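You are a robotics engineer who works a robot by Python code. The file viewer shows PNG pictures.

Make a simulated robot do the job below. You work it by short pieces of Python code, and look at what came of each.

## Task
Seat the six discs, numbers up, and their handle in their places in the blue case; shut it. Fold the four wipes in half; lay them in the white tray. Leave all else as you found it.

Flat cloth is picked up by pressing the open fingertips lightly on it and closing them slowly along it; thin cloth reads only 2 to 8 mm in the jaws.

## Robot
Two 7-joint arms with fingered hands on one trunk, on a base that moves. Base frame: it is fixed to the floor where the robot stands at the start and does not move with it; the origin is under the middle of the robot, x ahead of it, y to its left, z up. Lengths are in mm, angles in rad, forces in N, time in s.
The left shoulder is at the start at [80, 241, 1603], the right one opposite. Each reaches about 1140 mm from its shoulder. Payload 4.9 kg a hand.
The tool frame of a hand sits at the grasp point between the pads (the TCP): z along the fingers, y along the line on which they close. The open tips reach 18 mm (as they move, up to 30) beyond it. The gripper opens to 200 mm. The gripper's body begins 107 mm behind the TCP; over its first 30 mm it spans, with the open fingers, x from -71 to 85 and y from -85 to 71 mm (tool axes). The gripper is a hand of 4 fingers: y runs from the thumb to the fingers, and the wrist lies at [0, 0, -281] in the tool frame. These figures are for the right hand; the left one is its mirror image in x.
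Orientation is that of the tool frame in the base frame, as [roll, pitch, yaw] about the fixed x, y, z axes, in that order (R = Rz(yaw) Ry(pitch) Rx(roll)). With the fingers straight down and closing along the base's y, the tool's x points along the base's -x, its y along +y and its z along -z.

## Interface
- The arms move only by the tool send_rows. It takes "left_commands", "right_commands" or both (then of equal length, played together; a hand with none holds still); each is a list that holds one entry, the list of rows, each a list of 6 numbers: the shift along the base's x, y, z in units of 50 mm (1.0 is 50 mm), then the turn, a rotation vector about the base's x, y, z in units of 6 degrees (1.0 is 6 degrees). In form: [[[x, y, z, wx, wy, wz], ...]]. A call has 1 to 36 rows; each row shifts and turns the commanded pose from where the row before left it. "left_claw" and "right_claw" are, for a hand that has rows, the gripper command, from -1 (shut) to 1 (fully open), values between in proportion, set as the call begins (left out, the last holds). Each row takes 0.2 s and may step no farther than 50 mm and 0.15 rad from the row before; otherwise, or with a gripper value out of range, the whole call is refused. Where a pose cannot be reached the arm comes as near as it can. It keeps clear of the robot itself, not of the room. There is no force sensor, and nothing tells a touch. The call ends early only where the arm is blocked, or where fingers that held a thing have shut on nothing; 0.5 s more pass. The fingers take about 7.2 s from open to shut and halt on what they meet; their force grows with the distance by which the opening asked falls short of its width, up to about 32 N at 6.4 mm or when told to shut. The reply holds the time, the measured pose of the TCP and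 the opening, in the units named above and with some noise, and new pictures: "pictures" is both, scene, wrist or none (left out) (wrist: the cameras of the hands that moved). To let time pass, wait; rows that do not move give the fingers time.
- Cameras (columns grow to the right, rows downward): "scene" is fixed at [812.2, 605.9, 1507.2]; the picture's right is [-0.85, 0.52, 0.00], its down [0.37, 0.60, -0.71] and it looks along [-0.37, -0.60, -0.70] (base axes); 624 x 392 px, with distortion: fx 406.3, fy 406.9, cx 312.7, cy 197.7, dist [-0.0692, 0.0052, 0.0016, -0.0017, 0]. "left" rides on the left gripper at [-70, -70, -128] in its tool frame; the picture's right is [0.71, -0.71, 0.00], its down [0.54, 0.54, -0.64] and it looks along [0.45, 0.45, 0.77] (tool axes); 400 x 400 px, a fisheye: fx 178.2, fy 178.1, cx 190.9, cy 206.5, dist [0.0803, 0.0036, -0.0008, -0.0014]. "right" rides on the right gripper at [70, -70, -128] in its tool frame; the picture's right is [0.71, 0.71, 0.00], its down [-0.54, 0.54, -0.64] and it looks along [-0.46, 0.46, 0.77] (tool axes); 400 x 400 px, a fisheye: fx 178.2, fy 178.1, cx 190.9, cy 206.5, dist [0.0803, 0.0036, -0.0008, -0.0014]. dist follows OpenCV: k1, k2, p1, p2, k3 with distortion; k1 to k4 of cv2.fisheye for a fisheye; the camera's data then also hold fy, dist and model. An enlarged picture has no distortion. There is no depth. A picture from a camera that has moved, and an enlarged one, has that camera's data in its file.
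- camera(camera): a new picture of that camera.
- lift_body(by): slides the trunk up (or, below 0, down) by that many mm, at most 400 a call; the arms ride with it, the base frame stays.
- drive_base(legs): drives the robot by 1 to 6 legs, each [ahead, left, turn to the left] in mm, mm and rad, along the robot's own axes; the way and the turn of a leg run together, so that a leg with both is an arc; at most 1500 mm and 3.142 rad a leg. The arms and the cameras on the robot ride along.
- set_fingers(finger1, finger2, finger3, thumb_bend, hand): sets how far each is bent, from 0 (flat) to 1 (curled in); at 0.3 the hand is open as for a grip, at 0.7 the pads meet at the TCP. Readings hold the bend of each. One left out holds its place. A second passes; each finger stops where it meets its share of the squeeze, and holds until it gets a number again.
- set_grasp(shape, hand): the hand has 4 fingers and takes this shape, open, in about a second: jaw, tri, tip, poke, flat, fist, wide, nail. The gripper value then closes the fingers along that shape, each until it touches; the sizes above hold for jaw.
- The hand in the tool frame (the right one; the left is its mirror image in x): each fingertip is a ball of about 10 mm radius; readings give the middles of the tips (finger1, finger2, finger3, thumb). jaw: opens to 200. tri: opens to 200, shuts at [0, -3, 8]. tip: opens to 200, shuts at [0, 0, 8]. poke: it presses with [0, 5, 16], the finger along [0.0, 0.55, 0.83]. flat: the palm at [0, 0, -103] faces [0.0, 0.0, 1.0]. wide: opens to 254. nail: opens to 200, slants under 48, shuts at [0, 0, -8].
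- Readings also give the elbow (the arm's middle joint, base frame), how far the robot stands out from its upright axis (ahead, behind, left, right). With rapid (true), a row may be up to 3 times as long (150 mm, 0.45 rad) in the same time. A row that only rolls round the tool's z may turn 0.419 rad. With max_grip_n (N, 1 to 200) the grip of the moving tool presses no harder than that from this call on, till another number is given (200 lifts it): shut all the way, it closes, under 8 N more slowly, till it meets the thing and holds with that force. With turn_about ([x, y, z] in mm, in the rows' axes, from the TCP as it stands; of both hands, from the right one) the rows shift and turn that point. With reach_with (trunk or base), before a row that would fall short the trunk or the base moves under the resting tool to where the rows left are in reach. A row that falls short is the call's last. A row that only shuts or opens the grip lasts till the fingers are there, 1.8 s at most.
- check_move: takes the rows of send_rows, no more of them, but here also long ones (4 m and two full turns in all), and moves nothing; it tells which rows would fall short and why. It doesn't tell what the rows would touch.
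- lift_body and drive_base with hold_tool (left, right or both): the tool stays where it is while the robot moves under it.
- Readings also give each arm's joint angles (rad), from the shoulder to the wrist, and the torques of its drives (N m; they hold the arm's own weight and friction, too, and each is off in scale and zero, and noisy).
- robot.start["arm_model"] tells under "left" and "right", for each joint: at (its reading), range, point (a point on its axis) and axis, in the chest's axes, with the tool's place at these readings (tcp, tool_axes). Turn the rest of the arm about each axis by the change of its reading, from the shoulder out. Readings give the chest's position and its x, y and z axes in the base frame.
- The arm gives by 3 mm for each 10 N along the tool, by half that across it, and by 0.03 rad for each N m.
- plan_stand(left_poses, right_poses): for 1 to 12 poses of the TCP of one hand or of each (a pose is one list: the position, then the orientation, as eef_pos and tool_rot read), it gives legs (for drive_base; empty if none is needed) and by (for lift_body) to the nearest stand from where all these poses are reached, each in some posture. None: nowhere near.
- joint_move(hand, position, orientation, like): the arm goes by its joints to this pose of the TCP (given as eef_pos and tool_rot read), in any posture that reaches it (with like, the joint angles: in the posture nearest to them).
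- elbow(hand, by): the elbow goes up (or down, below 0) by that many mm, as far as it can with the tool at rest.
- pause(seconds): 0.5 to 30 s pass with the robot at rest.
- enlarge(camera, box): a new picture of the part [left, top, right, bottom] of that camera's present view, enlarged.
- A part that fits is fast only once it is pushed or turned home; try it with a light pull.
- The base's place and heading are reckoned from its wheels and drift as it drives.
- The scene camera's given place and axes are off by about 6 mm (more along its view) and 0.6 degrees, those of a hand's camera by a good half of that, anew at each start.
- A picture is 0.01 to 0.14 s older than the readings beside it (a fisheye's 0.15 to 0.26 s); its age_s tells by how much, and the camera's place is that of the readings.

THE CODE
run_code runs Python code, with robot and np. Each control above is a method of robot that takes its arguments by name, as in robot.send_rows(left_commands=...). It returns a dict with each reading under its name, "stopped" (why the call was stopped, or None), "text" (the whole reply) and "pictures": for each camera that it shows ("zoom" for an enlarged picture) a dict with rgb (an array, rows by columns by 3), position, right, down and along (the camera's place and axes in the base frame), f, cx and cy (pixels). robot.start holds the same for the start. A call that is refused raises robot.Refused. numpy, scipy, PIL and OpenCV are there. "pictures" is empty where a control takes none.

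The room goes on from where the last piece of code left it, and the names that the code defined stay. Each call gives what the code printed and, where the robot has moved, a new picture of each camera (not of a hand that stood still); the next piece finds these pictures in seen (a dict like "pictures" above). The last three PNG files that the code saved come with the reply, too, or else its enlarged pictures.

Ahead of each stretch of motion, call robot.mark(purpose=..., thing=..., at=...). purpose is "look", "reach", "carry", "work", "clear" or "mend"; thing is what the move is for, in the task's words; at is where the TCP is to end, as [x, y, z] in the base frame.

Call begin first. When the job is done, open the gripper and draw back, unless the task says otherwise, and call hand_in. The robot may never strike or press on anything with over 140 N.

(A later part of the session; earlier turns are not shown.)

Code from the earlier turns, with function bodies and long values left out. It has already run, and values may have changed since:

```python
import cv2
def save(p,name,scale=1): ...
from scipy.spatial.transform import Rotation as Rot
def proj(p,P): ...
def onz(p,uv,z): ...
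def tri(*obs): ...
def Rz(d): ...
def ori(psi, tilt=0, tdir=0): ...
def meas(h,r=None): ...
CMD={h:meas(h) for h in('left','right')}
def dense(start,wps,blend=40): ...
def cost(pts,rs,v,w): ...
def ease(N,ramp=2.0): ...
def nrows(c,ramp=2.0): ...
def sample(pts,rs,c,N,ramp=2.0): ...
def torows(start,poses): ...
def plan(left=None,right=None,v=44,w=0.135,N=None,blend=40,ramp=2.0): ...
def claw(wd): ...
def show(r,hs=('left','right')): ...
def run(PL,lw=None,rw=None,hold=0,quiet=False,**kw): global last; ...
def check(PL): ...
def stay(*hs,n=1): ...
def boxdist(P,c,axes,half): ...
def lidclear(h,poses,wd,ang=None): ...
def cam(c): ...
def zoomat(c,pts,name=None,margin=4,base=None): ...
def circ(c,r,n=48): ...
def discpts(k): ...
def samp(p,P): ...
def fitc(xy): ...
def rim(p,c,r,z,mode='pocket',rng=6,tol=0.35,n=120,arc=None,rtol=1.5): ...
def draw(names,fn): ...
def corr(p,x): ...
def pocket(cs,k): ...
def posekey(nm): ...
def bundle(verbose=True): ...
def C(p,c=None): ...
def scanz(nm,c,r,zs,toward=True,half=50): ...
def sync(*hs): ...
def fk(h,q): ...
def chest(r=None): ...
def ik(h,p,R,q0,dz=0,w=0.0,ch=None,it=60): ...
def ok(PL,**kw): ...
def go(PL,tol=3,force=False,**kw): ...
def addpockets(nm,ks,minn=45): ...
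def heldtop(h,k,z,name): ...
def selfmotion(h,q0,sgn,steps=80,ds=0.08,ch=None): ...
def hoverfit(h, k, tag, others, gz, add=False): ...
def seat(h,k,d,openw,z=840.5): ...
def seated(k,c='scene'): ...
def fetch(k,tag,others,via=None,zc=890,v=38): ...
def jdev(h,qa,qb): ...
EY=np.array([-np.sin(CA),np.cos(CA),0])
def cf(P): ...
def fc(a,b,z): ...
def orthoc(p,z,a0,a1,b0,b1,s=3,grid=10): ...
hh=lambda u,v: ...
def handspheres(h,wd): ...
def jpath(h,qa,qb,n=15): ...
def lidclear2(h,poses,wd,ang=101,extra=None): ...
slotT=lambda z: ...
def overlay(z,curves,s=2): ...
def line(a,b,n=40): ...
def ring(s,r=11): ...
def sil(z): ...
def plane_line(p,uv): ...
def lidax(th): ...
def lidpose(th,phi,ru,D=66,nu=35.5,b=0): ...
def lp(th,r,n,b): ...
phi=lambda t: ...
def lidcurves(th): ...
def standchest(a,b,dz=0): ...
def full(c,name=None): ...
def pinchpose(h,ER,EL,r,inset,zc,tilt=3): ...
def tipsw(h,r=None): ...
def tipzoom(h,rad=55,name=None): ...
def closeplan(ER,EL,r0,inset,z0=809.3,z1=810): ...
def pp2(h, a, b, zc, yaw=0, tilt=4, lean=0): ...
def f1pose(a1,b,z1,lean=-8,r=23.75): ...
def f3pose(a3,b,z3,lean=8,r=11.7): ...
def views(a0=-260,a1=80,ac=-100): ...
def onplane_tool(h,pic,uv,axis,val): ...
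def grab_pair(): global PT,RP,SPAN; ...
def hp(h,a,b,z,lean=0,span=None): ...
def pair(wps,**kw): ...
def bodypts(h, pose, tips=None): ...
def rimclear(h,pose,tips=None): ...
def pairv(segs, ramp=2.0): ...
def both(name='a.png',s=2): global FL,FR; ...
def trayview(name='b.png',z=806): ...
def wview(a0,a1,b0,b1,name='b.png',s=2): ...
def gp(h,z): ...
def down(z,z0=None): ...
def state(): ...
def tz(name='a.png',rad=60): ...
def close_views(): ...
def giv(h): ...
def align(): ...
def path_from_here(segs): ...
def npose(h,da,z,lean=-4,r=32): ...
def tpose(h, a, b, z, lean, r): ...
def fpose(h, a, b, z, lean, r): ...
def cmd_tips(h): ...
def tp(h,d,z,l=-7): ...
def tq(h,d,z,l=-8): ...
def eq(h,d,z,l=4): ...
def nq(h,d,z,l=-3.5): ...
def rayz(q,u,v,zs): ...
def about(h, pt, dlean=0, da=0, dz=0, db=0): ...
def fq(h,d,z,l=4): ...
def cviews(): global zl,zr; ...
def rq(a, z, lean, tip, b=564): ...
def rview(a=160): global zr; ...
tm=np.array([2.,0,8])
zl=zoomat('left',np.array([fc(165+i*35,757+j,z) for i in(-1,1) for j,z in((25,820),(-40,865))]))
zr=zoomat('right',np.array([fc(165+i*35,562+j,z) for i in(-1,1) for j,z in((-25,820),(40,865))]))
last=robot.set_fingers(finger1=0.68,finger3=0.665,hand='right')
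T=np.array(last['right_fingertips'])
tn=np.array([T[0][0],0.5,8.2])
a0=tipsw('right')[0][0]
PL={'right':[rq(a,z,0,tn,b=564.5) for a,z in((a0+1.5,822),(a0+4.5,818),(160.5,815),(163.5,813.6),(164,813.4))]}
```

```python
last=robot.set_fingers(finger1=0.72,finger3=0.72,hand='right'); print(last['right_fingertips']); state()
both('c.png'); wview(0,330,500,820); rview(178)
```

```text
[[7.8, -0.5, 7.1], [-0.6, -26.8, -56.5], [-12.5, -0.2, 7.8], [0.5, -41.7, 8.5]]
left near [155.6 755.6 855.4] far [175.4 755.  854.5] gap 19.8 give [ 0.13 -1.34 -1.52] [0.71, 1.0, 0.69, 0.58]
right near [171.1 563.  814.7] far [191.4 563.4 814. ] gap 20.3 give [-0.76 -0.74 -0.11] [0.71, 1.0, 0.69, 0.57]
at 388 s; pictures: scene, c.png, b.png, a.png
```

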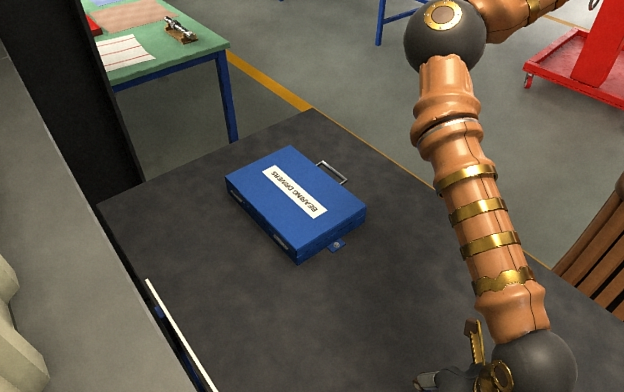

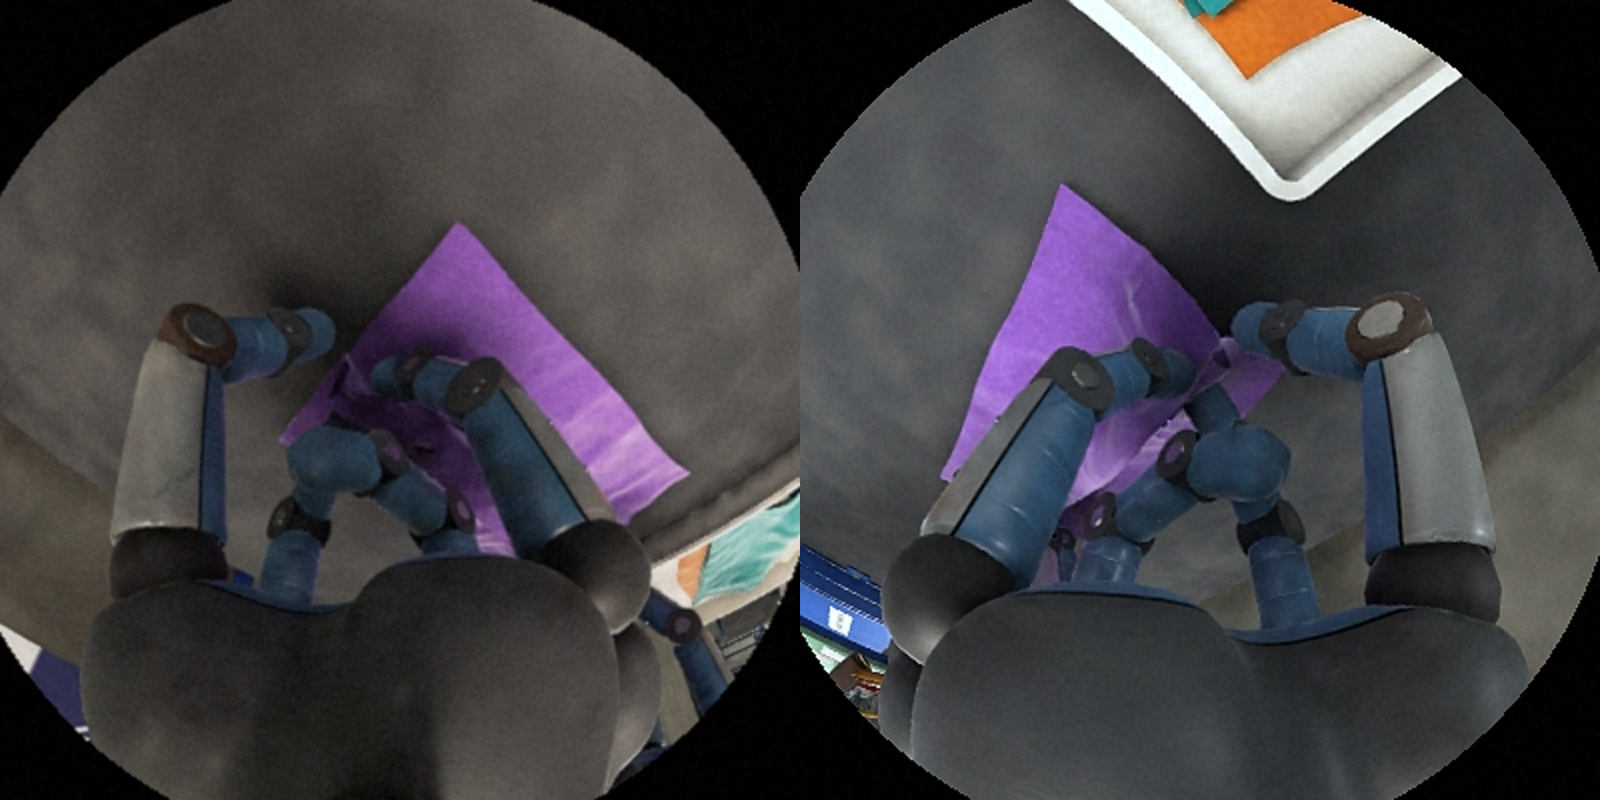

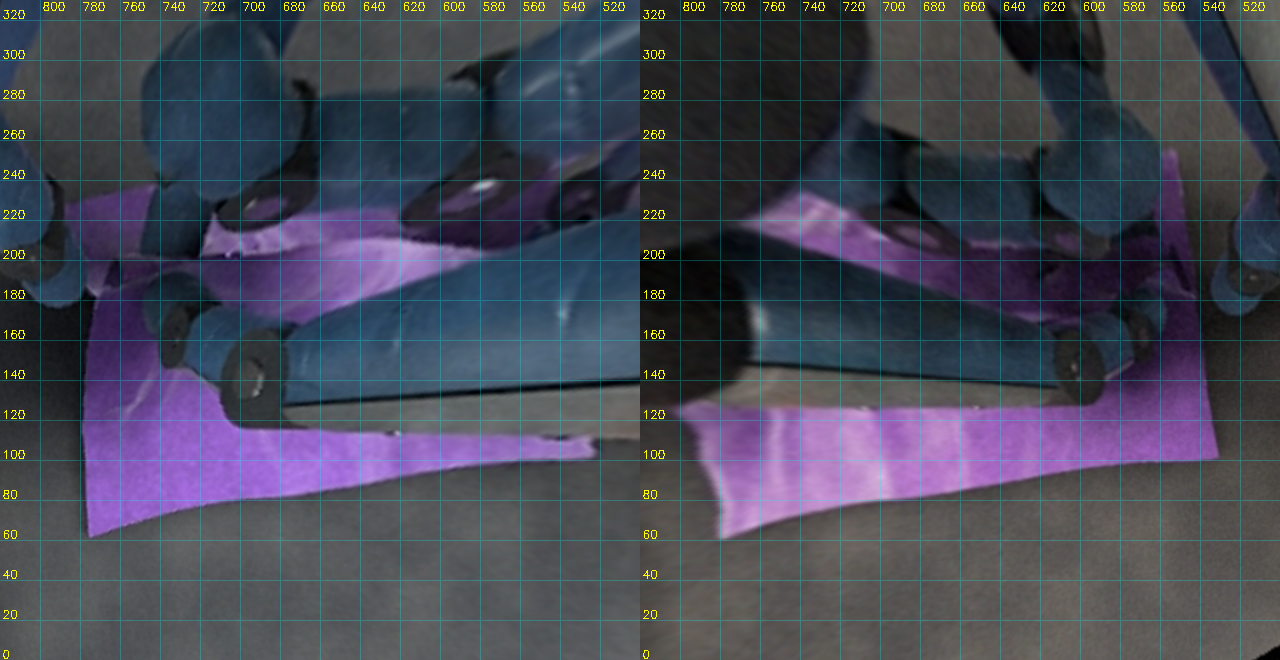

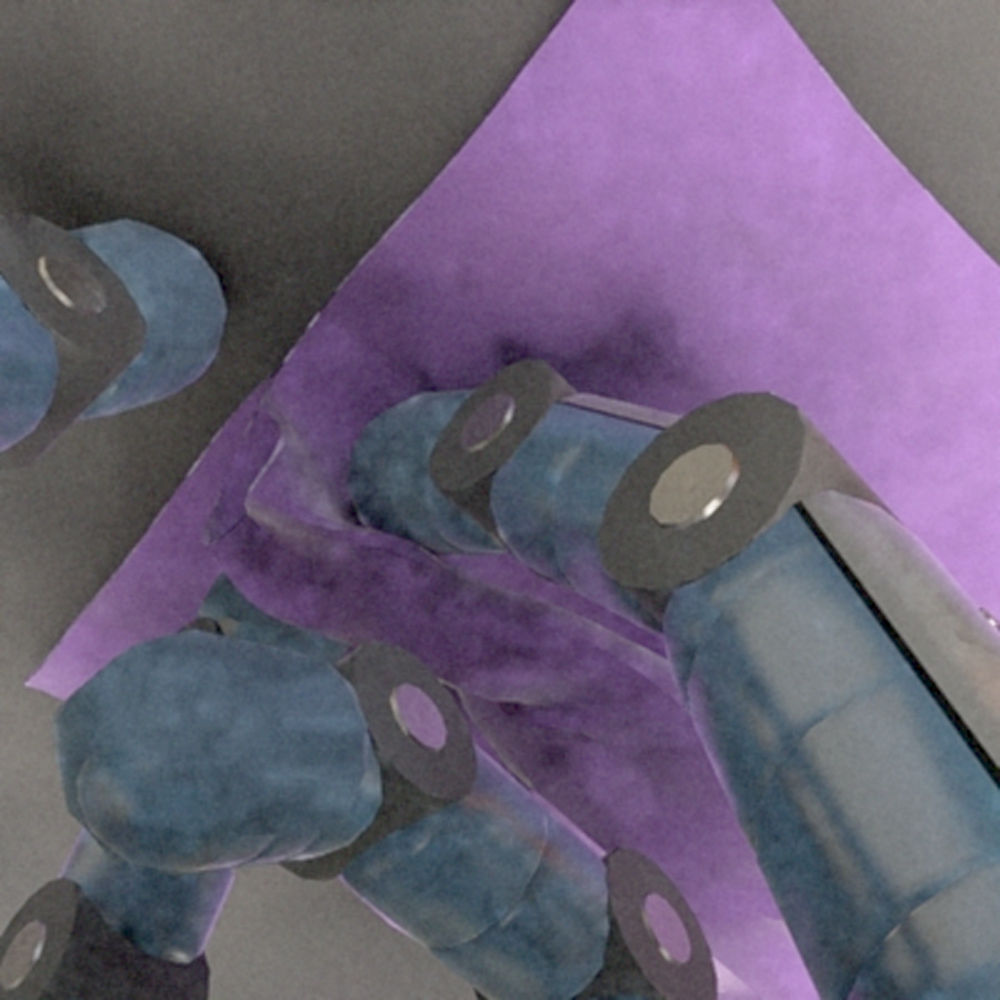

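```python
W=grab_pair(); align()
def h1(h,a,b,z,lean=0):
    R=Rot.from_rotvec(EY*np.radians(lean))*RP[h]
    return fc(a,b,z)-R.apply(PT[h]),R
def duo(segs):
    # segs: (left (a,b,z,lean), right (a,b,z,lean), speed); starts at the commanded poses
    from scipy.ndimage import gaussian_filter1d
    Wp=np.array([list(l)+list(r) for l,r,_ in segs],float); V=np.array([v for *_,v in segs],float)
    dd=np.maximum(np.linalg.norm(np.diff(Wp[:,:3],axis=0),axis=1),np.linalg.norm(np.diff(Wp[:,4:7],axis=0),axis=1))+np.abs(np.diff(Wp[:,3]))*0.5
    d=np.r_[0,np.cumsum(dd)]
    s=np.linspace(0,d[-1],3000); v=np.interp(s,d,V); t=np.r_[0,np.cumsum(np.diff(s)/v[1:])]
    tt=np.arange(-2,t[-1]+2.001,0.02); ss=np.interp(tt,t,s)
    Q=gaussian_filter1d(np.array([np.interp(ss,d,Wp[:,k]) for k in range(8)]).T,0.5/0.02,axis=0,mode='nearest')
    n=int(np.ceil(t[-1]+1.2)); ts=np.linspace(-0.6,t[-1]+0.6,n+1)[1:]
    R=np.array([np.interp(ts,tt,Q[:,k]) for k in range(8)]).T; R[-1]=Wp[-1]
    return {'left':[h1('left',*q[:4]) for q in R],'right':[h1('right',*q[4:]) for q in R]},R
for h in W: print(h,np.degrees((CMD[h][1]*RP[h].inv()).as_rotvec()).round(2))
a0=-38
carry=[((*W['left'],0.5),(*W['right'],0),14),((166,756.5,880,0),(176,564.5,856,0),22),((160,759,945,0),(162,567,922,0),30),
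       ((130,786,988,0),(130,594,965,0),40),((10,1010,990,0),(10,818,967,0),42),((a0+3,1093,980,0),(a0+3,901,957,0),16),((a0,1101,962,0),(a0,909,939,0),9)]
lay=[((a0,1101,962,0),(a0,909,939,0),9),((a0-2,1101,940,-1),(a0-2,909,913,-1),11),((a0-12,1101,927,-5),(a0-10,909,902,-5),12),((a0-36,1101,912,-12),(a0-28,909,889,-12),13),
     ((a0-68,1101,877,-22),(a0-54,909,863,-22),13),((a0-104,1101,838,-29),(a0-80,909,838,-29),13)]
PLc,Rc=duo(carry); print(len(Rc),ok(PLc))
PLl,Rl=duo(lay); print(len(Rl),ok({h:PLc[h]+PLl[h] for h in PLc}))
for h in PLl: print(h,[rimclear(h,p) for p in PLl[h][-6:]])
```

```text
{'left': array([165.5 , 756.65, 856.47]), 'right': array([182.05, 563.8 , 814.51])} 198.0552137903805
left [-0.07  0.5   0.3 ]
right [-0.   0.   0.3]
20 True
CHECK: left hand would fall short: row 34, 35, 36 (row 34: joint 1, 3 at its end (1 is at the shoulder); short by 14.0 mm and 0.035 rad; another posture of the arm reaches the last pose; with reach_with the robot looks for a place from which the rows are in reach)
left fingertips at the last pose, as now bent (base frame): [[134.0, 1050.0, 833.0], [107.0, 1068.0, 895.0], [152.0, 1052.0, 841.0], [136.0, 1090.0, 839.0]]
right fingertips at the last pose, as now bent (base frame): [[182.0, 863.0, 833.0], [161.0, 838.0, 894.0], [200.0, 866.0, 842.0], [194.0, 823.0, 838.0]]
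17 False
left [(np.float64(39.0), np.float64(861.4)), (np.float64(31.1), np.float64(852.5)), (np.float64(23.5), np.float64(843.7)), (np.float64(16.7), np.float64(834.8)), (np.float64(11.4), np.float64(826.5)), (np.float64(7.3), np.float64(822.5))]
right [(np.float64(24.7), np.float64(847.9)), (np.float64(19.8), np.float64(842.0)), (np.float64(15.4), np.float64(836.2)), (np.float64(11.5), np.float64(830.4)), (np.float64(8.7), np.float64(825.0)), (np.float64(7.7), np.float64(822.4))]
at 388 s; pictures: scene
```

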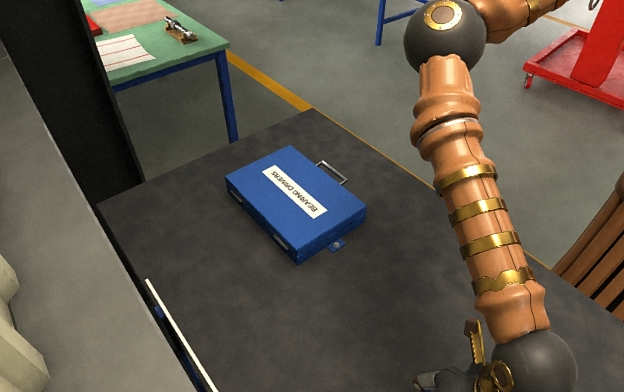

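```python
def mk(a0,ln=29,zs=808):
    k=ln/29.; dz=zs-808
    carry=[((*W['left'],0.5),(*W['right'],0),14),((166,756.5,880,0),(176,564.5,856,0),22),((160,759,945,0),(162,567,922,0),30),
       ((140,786,988,0),(140,594,965,0),40),((a0+40,1010,990,0),(a0+40,818,967,0),42),((a0+3,1093,980+dz/2,0),(a0+3,901,957+dz/2,0),16),((a0,1101,962+dz,0),(a0,909,939+dz,0),9)]
    lay=[((a0,1101,962+dz,0),(a0,909,939+dz,0),9),((a0-2,1101,940+dz,-1),(a0-2,909,913+dz,-1),11),((a0-12,1101,927+dz,-5*k),(a0-10,909,902+dz,-5*k),12),((a0-36,1101,912+dz,-12*k),(a0-28,909,889+dz,-12*k),13),
     ((a0-68,1101,877+dz,-22*k),(a0-54,909,863+dz,-22*k),13),((a0-104,1101,838+dz,-29*k),(a0-80,909,838+dz,-29*k),13)]
    ret=[((a0-104,1101,838+dz,-29*k),(a0-80,909,838+dz,-29*k),9),((a0-126,1101,848+dz,-33*k),(a0-108,909,847+dz,-33*k),10),((a0-150,1101,860+dz,-32*k),(a0-145,909,858+dz,-32*k),15),((a0-160,1101,895,-22*k),(a0-160,909,895,-22*k),28)]
    return carry,lay,ret
for a0_,ln in((-38,20),(-38,12),(0,29),(30,29),(60,29),(100,29)):
    c,l,r=mk(a0_,ln); P=[duo(x)[0] for x in(c,l,r)]
    print('---',a0_,ln,ok({h:P[0][h]+P[1][h]+P[2][h] for h in P[0]}))
c,l,r=mk(-38,29); P=[duo(x)[0] for x in(c,l,r)]
def pose6(p): return [float(v) for v in p[0]]+[float(v) for v in p[1].as_euler('xyz')]
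sel=lambda h:[pose6(x) for x in(P[0][h][-1],P[1][h][6],P[1][h][-1],P[2][h][5],P[2][h][-1])]
print(robot.plan_stand(left_poses=sel('left'),right_poses=sel('right'))['text'])
print({k:last[k] for k in last if any(s in k for s in('base','joint','elbow','chest','stand','trunk','body'))})
```

```text
CHECK: left hand would fall short: row 28, 29, 30, 31, 32, 33, 34, 35, 36 (row 28: joint 1, 3 at its end (1 is at the shoulder); short by 9.0 mm and 0.017 rad; another posture of the arm reaches the last pose; with reach_with the robot looks for a place from which the rows are in reach)
left fingertips at the last pose, as now bent (base frame): [[78.0, 1043.0, 892.0], [66.0, 1063.0, 958.0], [97.0, 1045.0, 895.0], [81.0, 1083.0, 896.0]]
right fingertips at the last pose, as now bent (base frame): [[102.0, 853.0, 892.0], [95.0, 830.0, 958.0], [122.0, 855.0, 897.0], [115.0, 812.0, 896.0]]
--- -38 20 False
CHECK: left hand would fall short: row 33, 34, 35 (row 33: joint 1, 3 at its end (1 is at the shoulder); short by 17.0 mm and 0.0 rad; another posture of the arm reaches the last pose; with reach_with the robot looks for a place from which the rows are in reach)
left fingertips at the last pose, as now bent (base frame): [[78.0, 1042.0, 893.0], [73.0, 1063.0, 959.0], [98.0, 1045.0, 894.0], [81.0, 1083.0, 896.0]]
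right fingertips at the last pose, as now bent (base frame): [[102.0, 852.0, 894.0], [102.0, 830.0, 960.0], [121.0, 855.0, 896.0], [115.0, 812.0, 897.0]]
--- -38 12 False
CHECK: left hand would fall short: row 28, 29, 30, 31, 32, 33, 34, 35, 36 (row 28: joint 1, 3 at its end (1 is at the shoulder); short by 13.0 mm and 0.035 rad; another posture of the arm reaches the last pose; with reach_with the robot looks for a place from which the rows are in reach)
left fingertips at the last pose, as now bent (base frame): [[116.0, 1047.0, 891.0], [97.0, 1066.0, 955.0], [135.0, 1050.0, 897.0], [118.0, 1088.0, 896.0]]
right fingertips at the last pose, as now bent (base frame): [[140.0, 858.0, 891.0], [126.0, 834.0, 955.0], [159.0, 860.0, 898.0], [152.0, 817.0, 896.0]]
--- 0 29 False
CHECK: left hand would fall short: row 29, 30, 31, 32, 33, 34, 35 (row 29: joint 1, 3 at its end (1 is at the shoulder); short by 3.0 mm and 0.017 rad; another posture of the arm reaches the last pose; with reach_with the robot looks for a place from which the rows are in reach)
left fingertips at the last pose, as now bent (base frame): [[145.0, 1051.0, 891.0], [126.0, 1070.0, 955.0], [165.0, 1054.0, 896.0], [148.0, 1092.0, 896.0]]
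right fingertips at the last pose, as now bent (base frame): [[170.0, 862.0, 891.0], [155.0, 838.0, 955.0], [188.0, 864.0, 898.0], [182.0, 821.0, 896.0]]
--- 30 29 False
CHECK: left hand would fall short: row 32, 33, 34, 35 (row 32: joint 1, 3 at its end (1 is at the shoulder); short by 5.0 mm and 0.017 rad; another posture of the arm reaches the last pose; with reach_with the robot looks for a place from which the rows are in reach)
left fingertips at the last pose, as now bent (base frame): [[175.0, 1055.0, 891.0], [156.0, 1074.0, 955.0], [194.0, 1058.0, 897.0], [178.0, 1096.0, 896.0]]
right fingertips at the last pose, as now bent (base frame): [[200.0, 866.0, 891.0], [185.0, 842.0, 955.0], [218.0, 868.0, 898.0], [212.0, 825.0, 896.0]]
--- 60 29 False
--- 100 29 True
legs: []
by: 0.0
{'left_joint angles': [0.496, 1.121, -1.866, 1.543, 1.082, -1.356, -0.396], 'left_joint torques': [-0.14, 36.52, 11.41, 5.61, 0.0, -0.19, 0.09], 'left_elbow': [258.0, 1048.0, 1277.0], 'right_joint angles': [0.56, 1.15, -1.984, 1.487, 1.114, -1.218, -0.438], 'right_joint torques': [0.42, 32.93, 10.31, 2.06, 0.12, -0.15, 0.43], 'right_elbow': [373.0, 239.0, 1286.0], 'trunk travel left (down, up)': [-501.0, 339.0], 'stands out': [720.0, 300.0, 470.0, 510.0], 'chest position': [-118.2, 590.8, 1482.9], 'chest axes': [[0.9885, 0.1509, -0.0051], [-0.1509, 0.9885, 0.0002], [0.0051, 0.0006, 1.0]]}
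at 388 s; pictures: scene
```

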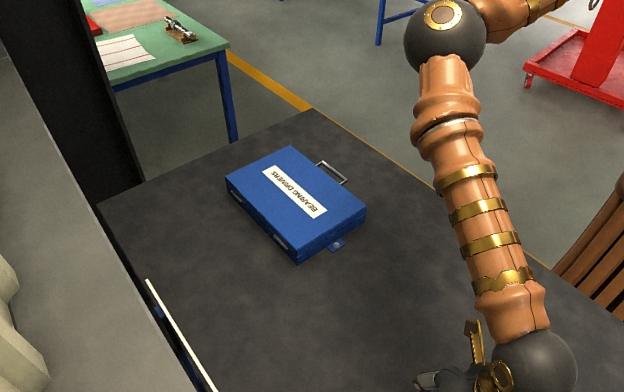

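```python
M=robot.start['arm_model']['left']; print(M)
```

```text
{'at': [1.16623, 0.61418, -1.74725, 1.85092, 0.60772, -1.69838, 2.27957], 'range': [[-1.8675, 1.8675], [-1.15192, 2.16421], [-2.56563, 2.56563], [0.03491, 2.56563], [-2.86234, 2.86234], [-2.00713, 2.00713], [-3.00197, 3.00197]], 'point': [[73.6, 239.5, 110.9], [74.0, 239.6, 0.6], [104.9, 310.8, -108.8], [212.0, 455.3, -368.4], [330.2, 385.2, -384.6], [541.4, 203.9, -347.9], [541.8, 204.0, -417.9]], 'axis': [[-0.0037, -0.0008, 1.0], [0.9192, -0.3937, 0.0031], [-0.2299, -0.5304, 0.816], [-0.4759, -0.6701, -0.5696], [-0.7523, 0.6457, -0.131], [-0.6508, -0.7592, -0.0043], [-0.0056, -0.0008, 1.0]], 'slides': [False, False, False, False, False, False, False], 'tcp': [543.0, 204.2, -628.6], 'tool_axes': [[-1.0, -0.0001, -0.0056], [-0.0001, 1.0, 0.0008], [0.0056, 0.0008, -1.0]]}
at 388 s; pictures: none, as the robot has not moved
```

```python
from scipy.optimize import least_squares
def FK(h,q,dz=0,dturn=0,dback=0):
    M=robot.start['arm_model'][h]; p=np.array(M['tcp'],float); R=np.array(M['tool_axes']).T
    for i in range(6,-1,-1):
        Ri=Rot.from_rotvec(np.array(M['axis'][i])/np.linalg.norm(M['axis'][i])*(q[i]-M['at'][i])).as_matrix(); c=np.array(M['point'][i])
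        p=c+Ri@(p-c); R=Ri@R
    Cx=Rot.from_euler('z',dturn).as_matrix()@np.array(last['chest axes']).T; c0=np.array(last['chest position'])+[0,0,dz]-Cx[:,0]*dback
    return c0+Cx@p,Cx@R
q0=np.array(last['left_joint angles']); p,R=FK('left',q0); print(p,meas('left')[0],np.degrees((Rot.from_matrix(R)*meas('left')[1].inv()).magnitude()))
def track(h,poses,**kw):
    rg=np.array(robot.start['arm_model'][h]['range']); q=np.array(last[h+'_joint angles']); out=[]
    for P,Rr in poses:
        qp=q.copy()
        def f(x):
            p,R=FK(h,x,**kw); return np.r_[(p-P),(Rot.from_matrix(R)*Rr.inv()).as_rotvec()*300,(x-qp)*1.0]
        s=least_squares(f,np.clip(q,rg[:,0]+.051,rg[:,1]-.051),bounds=(rg[:,0]+.05,rg[:,1]-.05)); q=s.x
        out.append((np.linalg.norm(s.fun[:6]),q.copy()))
    return out
c,l,r=mk(-38,29); P=[duo(x)[0] for x in(c,l,r)]
path=P[0]['left'][::3]+P[1]['left'][::3]+P[2]['left'][::2]+[P[2]['left'][-1]]
for kw in({},{'dz':100},{'dz':200},{'dz':-100},{'dturn':0.2},{'dback':100}):
    o=track('left',path,**kw); e=[x[0] for x in o]; k=int(np.argmax(e))
    print(kw,'max err',round(max(e),1),k,len(e),o[-4][1].round(2))
```

```text
[490.28 749.73 866.11] [492.8 750.4 863.1] 0.2819163230268476
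{} max err 94.9 16 19 [ 1.82  1.34 -2.52  2.32  0.31 -0.94 -0.55]
{'dz': 100} max err 118.2 16 19 [ 1.82  1.15 -2.52  2.04  0.37 -0.86 -0.72]
{'dz': 200} max err 129.9 16 19 [ 1.82  0.95 -2.52  1.69  0.4  -0.69 -0.9 ]
{'dz': -100} max err 69.3 16 19 [ 1.82  1.54 -2.52  2.52  0.25 -0.92 -0.39]
{'dturn': 0.2} max err 45.8 16 19 [ 1.82  1.19 -2.52  2.28  0.22 -0.89 -0.75]
{'dback': 100} max err 27.2 16 19 [ 1.82  1.24 -2.52  2.22  0.12 -0.88 -0.49]
at 388 s; pictures: none, as the robot has not moved
```

```python
def mk(a0,dz=0):
    L,Rr=1101,909
    carry=[((*W['left'],0.5),(*W['right'],0),14),((166,756.5,880,0),(176,564.5,856,0),22),((160,759,945,0),(162,567,922,0),30),
       ((135,786,988,0),(135,594,965,0),40),((a0+40,1010,990,0),(a0+40,818,967,0),42),((a0+3,L-8,980,0),(a0+3,Rr-8,957,0),16),((a0,L,962,0),(a0,Rr,939,0),9)]
    lay=[((a0,L,962,0),(a0,Rr,939,0),9),((a0-2,L,940+dz,-1),(a0-2,Rr,913+dz,-1),11),((a0-12,L,927+dz,-3),(a0-10,Rr,902+dz,-5),12),((a0-36,L,912+dz,-6),(a0-28,Rr,889+dz,-12),13),
     ((a0-68,L,877+dz,-10),(a0-54,Rr,863+dz,-22),13),((a0-104,L,836+dz,-13),(a0-80,Rr,838+dz,-29),13)]
    ret=[((a0-108,L,836+dz,-13),(a0-85,Rr,838+dz,-32),9),((a0-124,L,841+dz,-13),(a0-105,Rr,845+dz,-33),10),((a0-140,L,849+dz,-12),(a0-140,Rr,853+dz,-32),15),((a0-142,L,885,-6),(a0-150,Rr,885,-22),28),((a0-130,L,960,0),(a0-130,Rr,960,0),28)]
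    return carry,lay,ret
a0=-28
c,l,r=mk(a0); P=[duo(x)[0] for x in(c,l,r)]
print(ok({h:P[0][h]+P[1][h]+P[2][h] for h in P[0]}))
o=track('left',P[0]['left'][::3]+P[1]['left'][::2]+P[2]['left']); print([round(x[0],1) for x in o]); print(np.array([x[1] for x in o])[-14:,[0,2]].round(2).T)
for h in P[1]: print(h,[tuple(map(float,rimclear(h,p))) for p in P[1][h][-3:]+P[2][h]])
```

```text
True
[np.float64(0.0), np.float64(0.0), np.float64(0.0), np.float64(0.0), np.float64(0.0), np.float64(0.0), np.float64(0.0), np.float64(0.0), np.float64(0.0), np.float64(0.0), np.float64(0.0), np.float64(0.0), np.float64(0.0), np.float64(0.0), np.float64(0.0), np.float64(1.3), np.float64(4.9), np.float64(8.5), np.float64(10.6), np.float64(12.1), np.float64(12.3), np.float64(4.3), np.float64(0.0), np.float64(0.0), np.float64(0.0), np.float64(0.0), np.float64(0.0)]
[[ 1.7   1.75  1.82  1.82  1.82  1.82  1.82  1.82  1.82  1.79  1.76  1.73  1.7   1.69]
 [-2.45 -2.51 -2.52 -2.52 -2.52 -2.52 -2.52 -2.52 -2.52 -2.48 -2.43 -2.37 -2.31 -2.28]]
left [(16.4, 836.5), (10.9, 827.5), (9.0, 823.1), (9.3, 824.0), (10.1, 825.9), (11.1, 828.0), (12.4, 830.3), (13.9, 832.8), (16.6, 837.0), (24.1, 848.7), (40.6, 868.1), (63.4, 891.7), (87.9, 916.2), (110.5, 938.2), (121.3, 948.6)]
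right [(11.8, 830.8), (8.8, 825.1), (7.7, 822.4), (8.1, 823.1), (9.3, 825.7), (10.8, 828.5), (11.8, 830.9), (10.5, 833.4), (13.1, 837.4), (21.5, 848.1), (36.7, 866.1), (59.8, 889.6), (85.7, 914.9), (109.4, 938.3), (120.0, 948.6)]
at 388 s; pictures: scene
```

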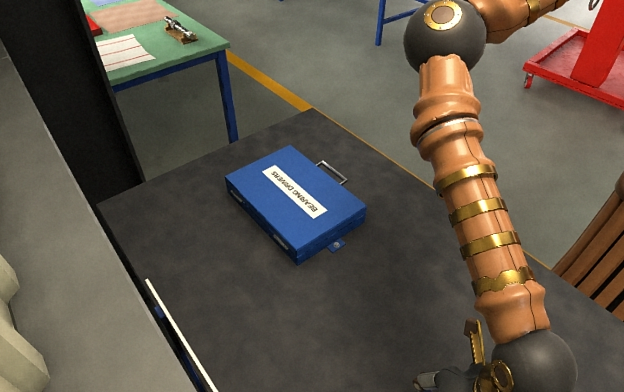

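```python
robot.mark(purpose='carry',thing='purple wipe',at=[float(v) for v in P[1]['right'][-1][0]])
go(P[0],tol=6,quiet=True); state(); both('c.png'); trayview()
```

```text
left near [ -38.  1099.1  961. ] far [ -18.2 1098.5  960.3] gap 19.8 give [ 0.13 -2.21 -1.35] [0.71, 1.0, 0.69, 0.58]
right near [-38.8 907.2 939.1] far [-18.5 907.4 938.4] gap 20.3 give [-0.42 -1.77 -0.21] [0.71, 1.0, 0.69, 0.57]
at 393 s; pictures: scene, right, left, c.png, b.png
```

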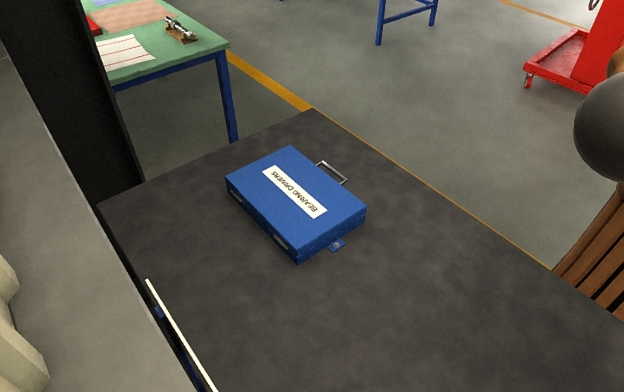

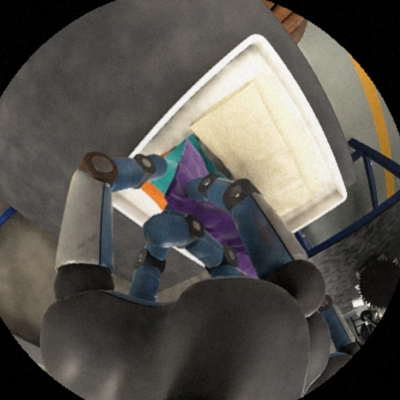

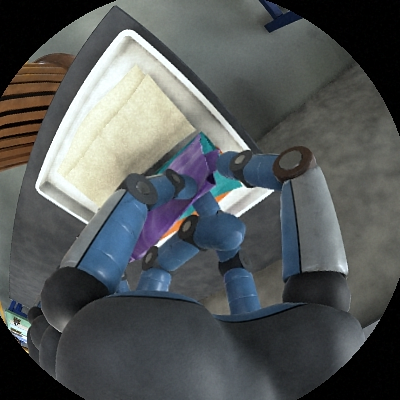

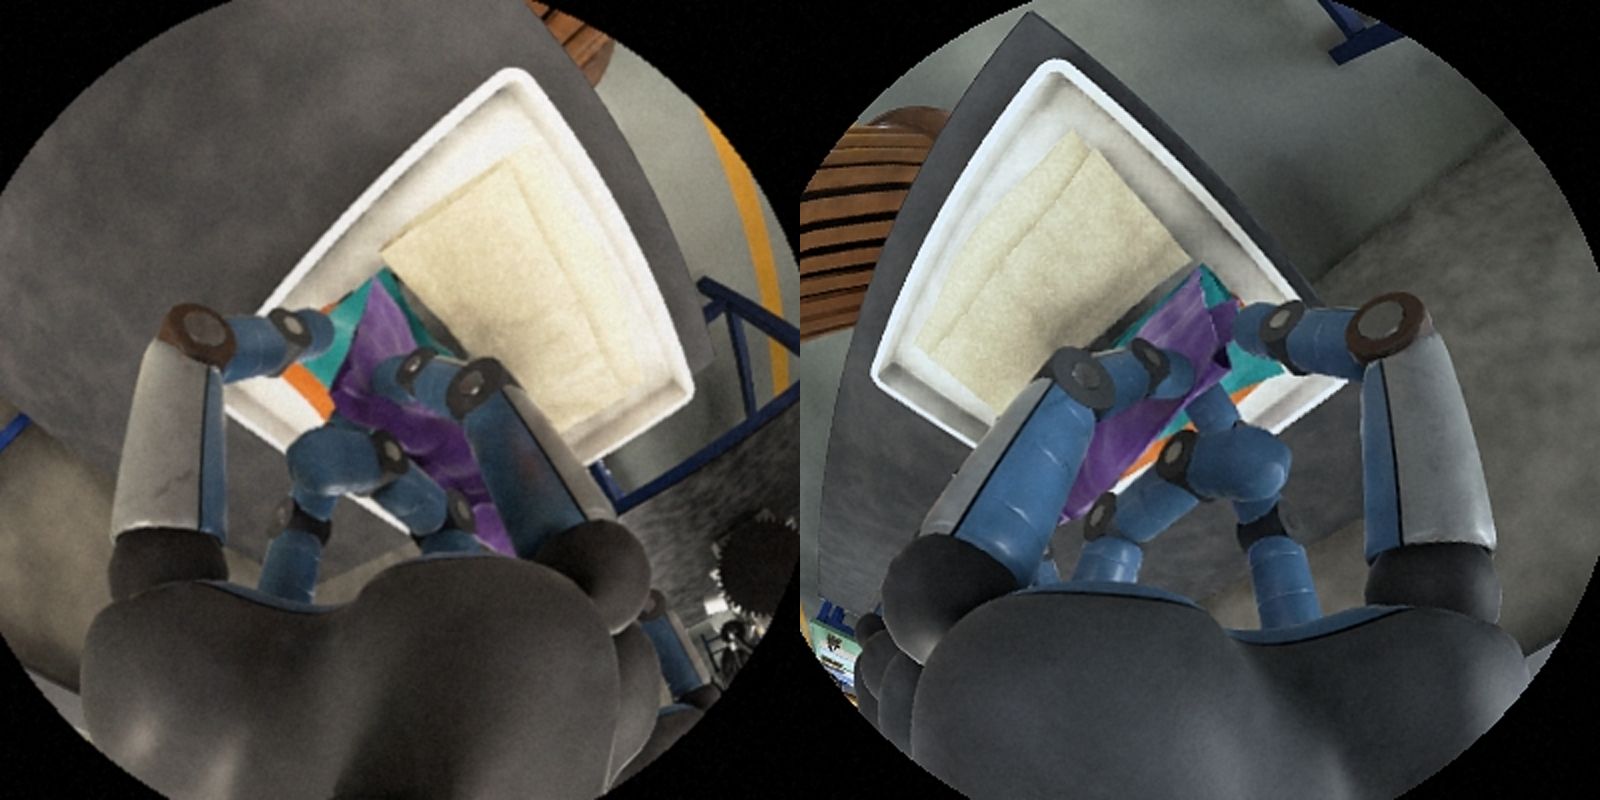

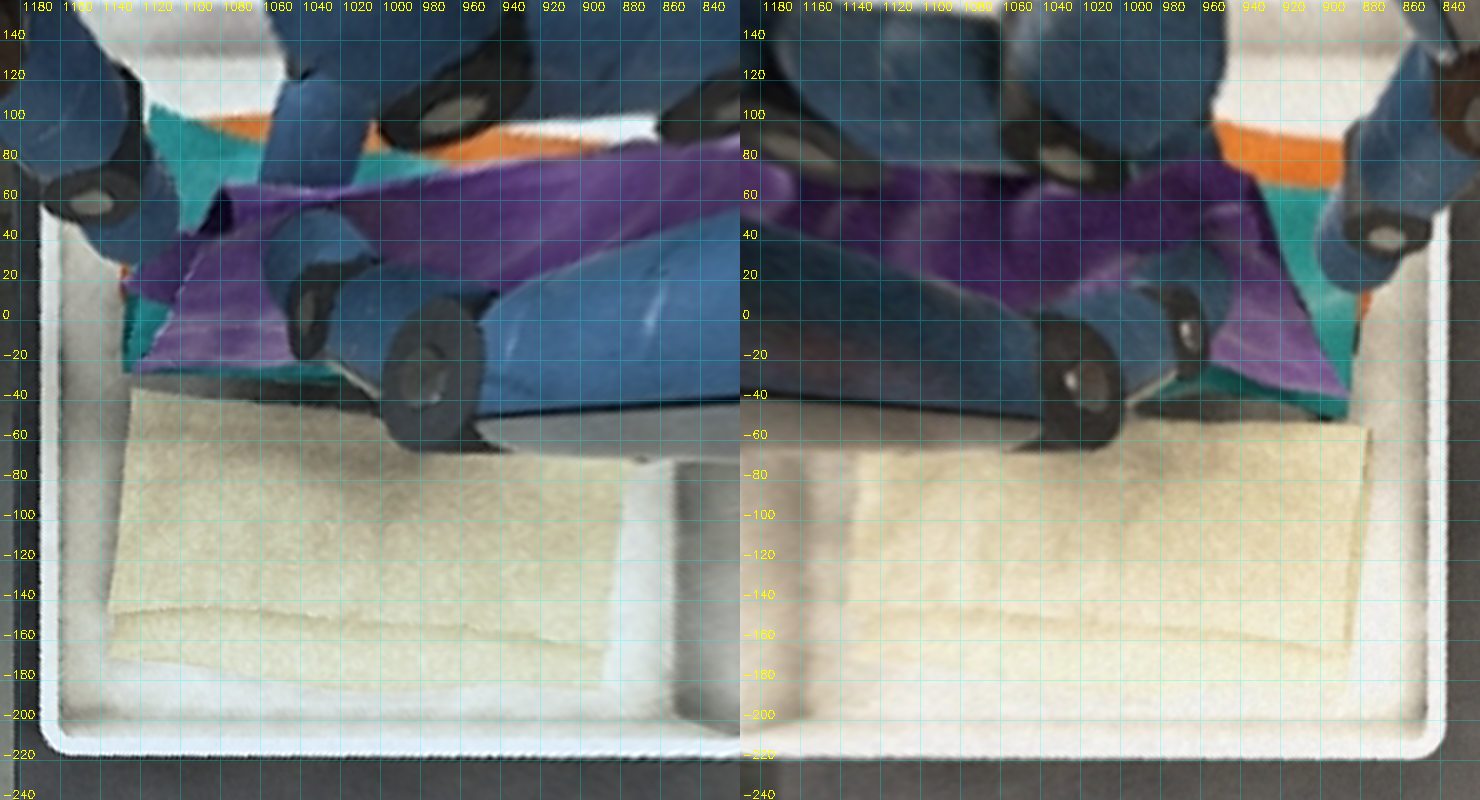

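```python
L_,R_=1102,910
lay=[((a0,1101,962,0),(a0,909,939,0),9),((-21,L_,953,0),(-16,R_,928,0),10),((-22,L_,943,-1),(-16,R_,916,-1),11),((-35,L_,930,-3),(-29,R_,904,-5),12),((-62,L_,913,-5),(-52,R_,889,-12),13),
     ((-98,L_,878,-8),(-80,R_,863,-22),13),((-133,L_,836,-11),(-109,R_,837,-29),12)]
PLl,Rl=duo(lay); print(len(Rl),[tuple(map(float,rimclear(h,PLl[h][-1]))) for h in PLl])
go(PLl,tol=6,quiet=True); state(); both('c.png'); trayview(z=812)
```

```text
17 [(8.1, 823.5), (8.2, 821.4)]
left near [-143.1 1100.2  832.9] far [-123.5 1099.5  836. ] gap 19.8 give [-0.03 -2.18 -1.55] [0.71, 1.0, 0.69, 0.58]
right near [-118.4  908.2  832.4] far [-100.3  908.3  841.5] gap 20.3 give [-0.13 -1.79 -0.04] [0.71, 1.0, 0.69, 0.57]
at 397 s; pictures: scene, right, left, c.png, b.png
```

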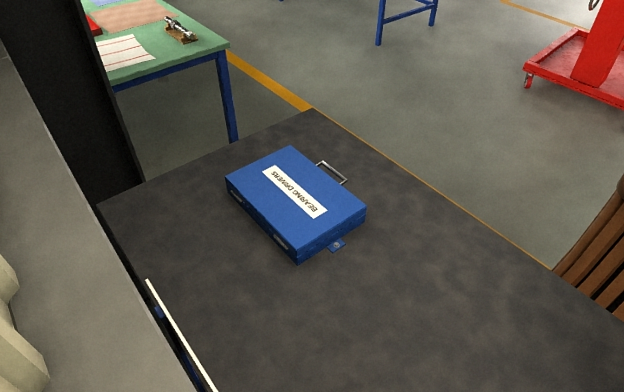

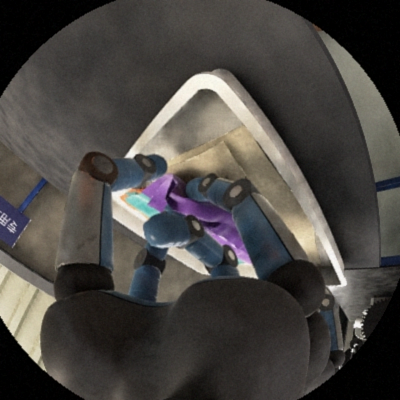

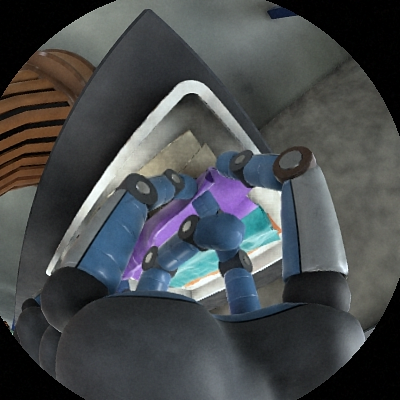

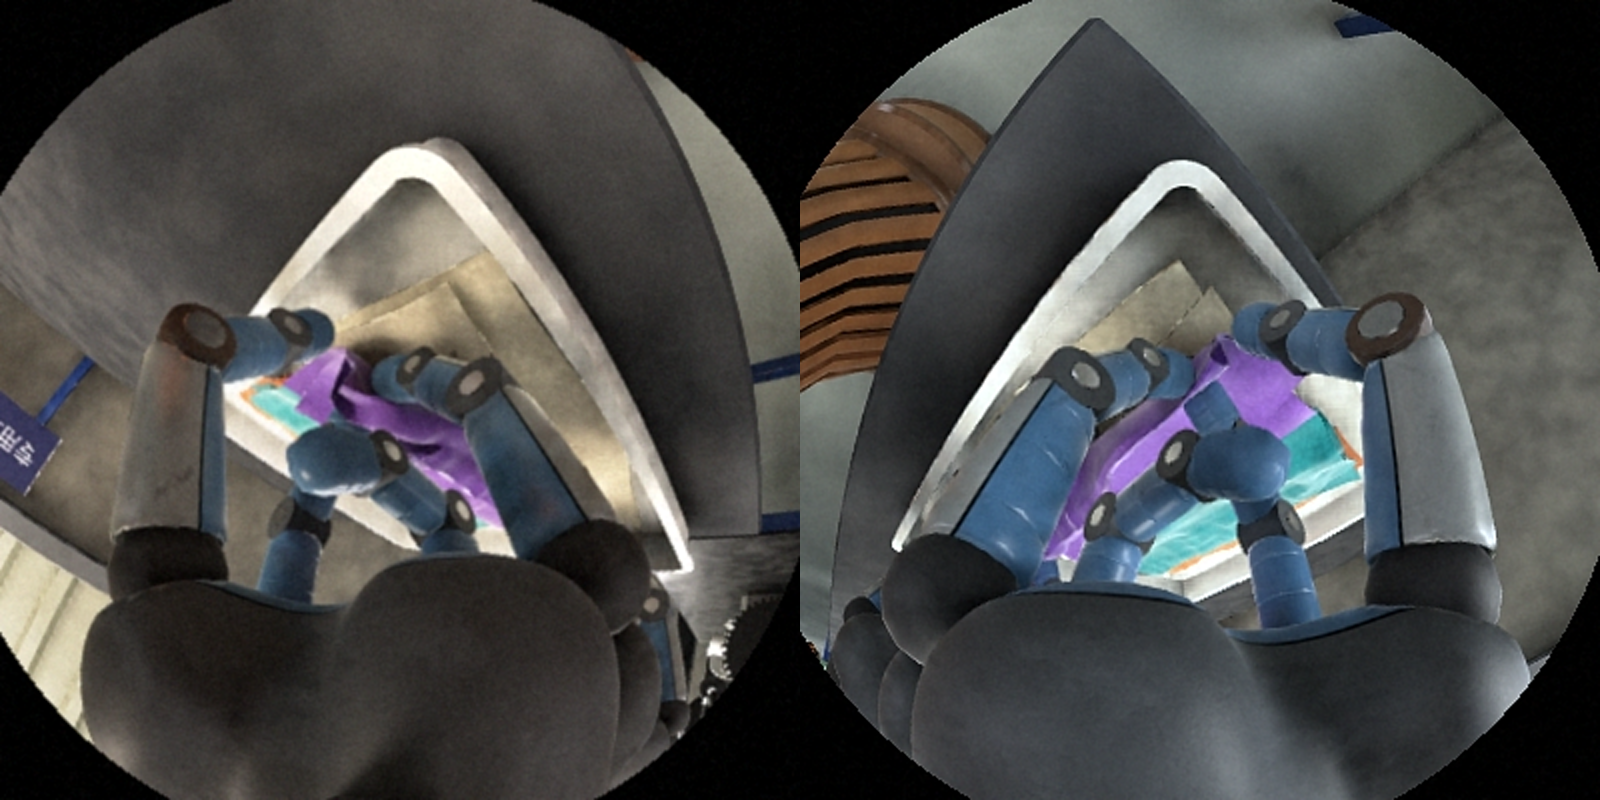

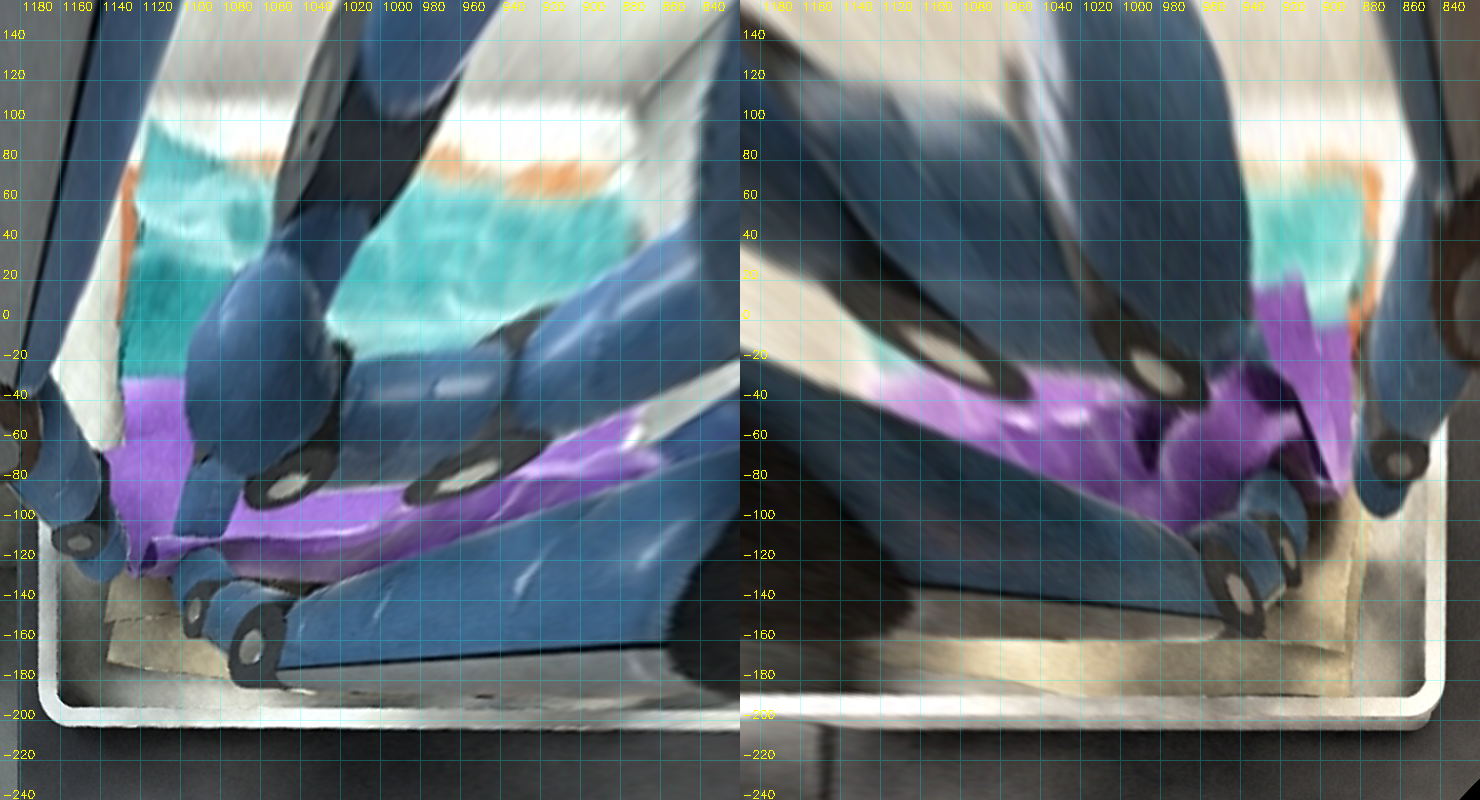

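```python
zl=zoomat('left',np.array([fc(a,b,z) for a in(-140,0) for b,z in((1150,810),(1080,845))]))
zr=zoomat('right',np.array([fc(a,b,z) for a in(-120,10) for b,z in((872,810),(935,860))]))
save(np.hstack([cv2.resize(q['rgb'],(780,780),interpolation=cv2.INTER_CUBIC) for q in(zr,zl)]),'a.png')
print(zl['rgb'].shape,zr['rgb'].shape,cf(np.array(zl['position'])),cf(np.array(zr['position'])))
```

```text
(400, 400, 3) (400, 400, 3) [-229.77 1160.03  959.  ] [-241.19  848.29  924.  ]
at 397 s; pictures: a.png
```

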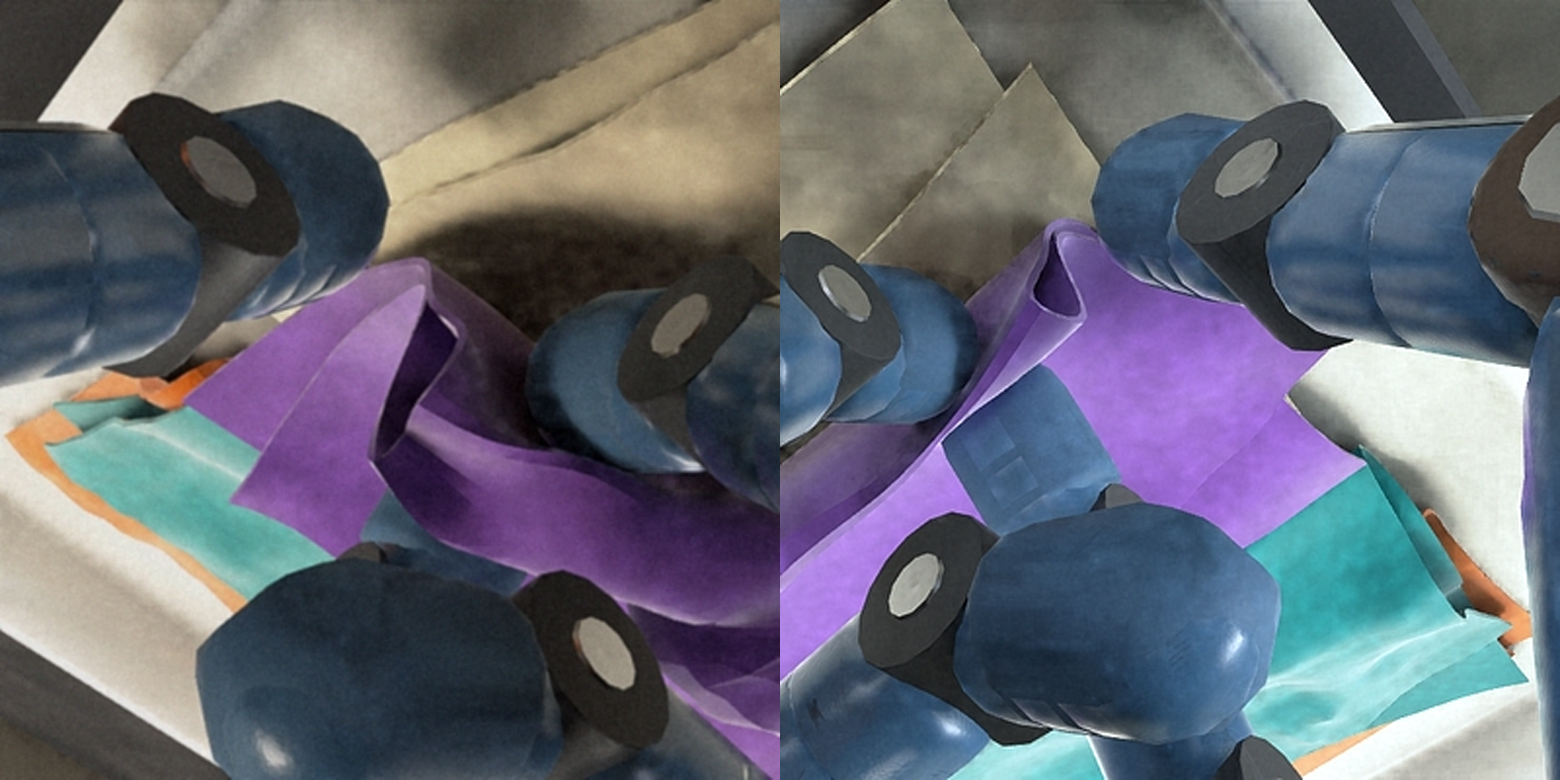

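```python
z1=zoomat('right',np.array([fc(a,b,z) for a in(-110,0) for b,z in((1145,805),(1060,845))]))
z2=zoomat('left',np.array([fc(a,b,z) for a in(-100,10) for b,z in((872,805),(950,860))]))
save(np.hstack([cv2.resize(q['rgb'],(780,780),interpolation=cv2.INTER_CUBIC) for q in(z1,z2)]),'a.png')
def rz(q,u,v,zs=(808,814,820,826,832)):
    qq=C(q); return [cf(onz(qq,np.array([u,v]),z)).round(1).tolist() for z in zs]
k=400/780
for nm,q,u,v in(('L top corner',zl,1327-780,350),('L top edge',zl,1285-780,398),('L top edge2',zl,1182-780,508),('L bot corner',zl,1364-780,462),('L bot edge',zl,1247-780,546),('L teal fold',zl,1362-780,446),('R top',zr,232,500),('R bot',zr,184,400)):
    print(nm,rz(q,u*k,v*k))
```

```text
L top corner [[-59.4, 1139.3, 808.0], [-66.3, 1140.1, 814.0], [-73.2, 1140.8, 820.0], [-80.1, 1141.5, 826.0], [-86.9, 1142.3, 832.0]]
L top edge [[-55.2, 1127.2, 808.0], [-62.3, 1128.4, 814.0], [-69.3, 1129.7, 820.0], [-76.4, 1130.9, 826.0], [-83.4, 1132.1, 832.0]]
L top edge2 [[-45.8, 1095.0, 808.0], [-53.2, 1097.5, 814.0], [-60.6, 1100.1, 820.0], [-68.1, 1102.6, 826.0], [-75.5, 1105.2, 832.0]]
L bot corner [[-22.7, 1128.6, 808.0], [-31.1, 1129.8, 814.0], [-39.4, 1131.0, 820.0], [-47.8, 1132.2, 826.0], [-56.2, 1133.3, 832.0]]
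L bot edge [[-21.0, 1096.7, 808.0], [-29.4, 1099.2, 814.0], [-37.9, 1101.7, 820.0], [-46.3, 1104.1, 826.0], [-54.8, 1106.6, 832.0]]
L teal fold [[-27.8, 1130.8, 808.0], [-36.0, 1131.9, 814.0], [-44.2, 1133.0, 820.0], [-52.3, 1134.1, 826.0], [-60.5, 1135.1, 832.0]]
R top [[34.6, 914.1, 808.0], [20.4, 910.7, 814.0], [6.1, 907.3, 820.0], [-8.2, 903.9, 826.0], [-22.5, 900.5, 832.0]]
R bot [[7.6, 888.5, 808.0], [-5.3, 886.4, 814.0], [-18.2, 884.3, 820.0], [-31.1, 882.2, 826.0], [-44.0, 880.1, 832.0]]
at 397 s; pictures: a.png
```

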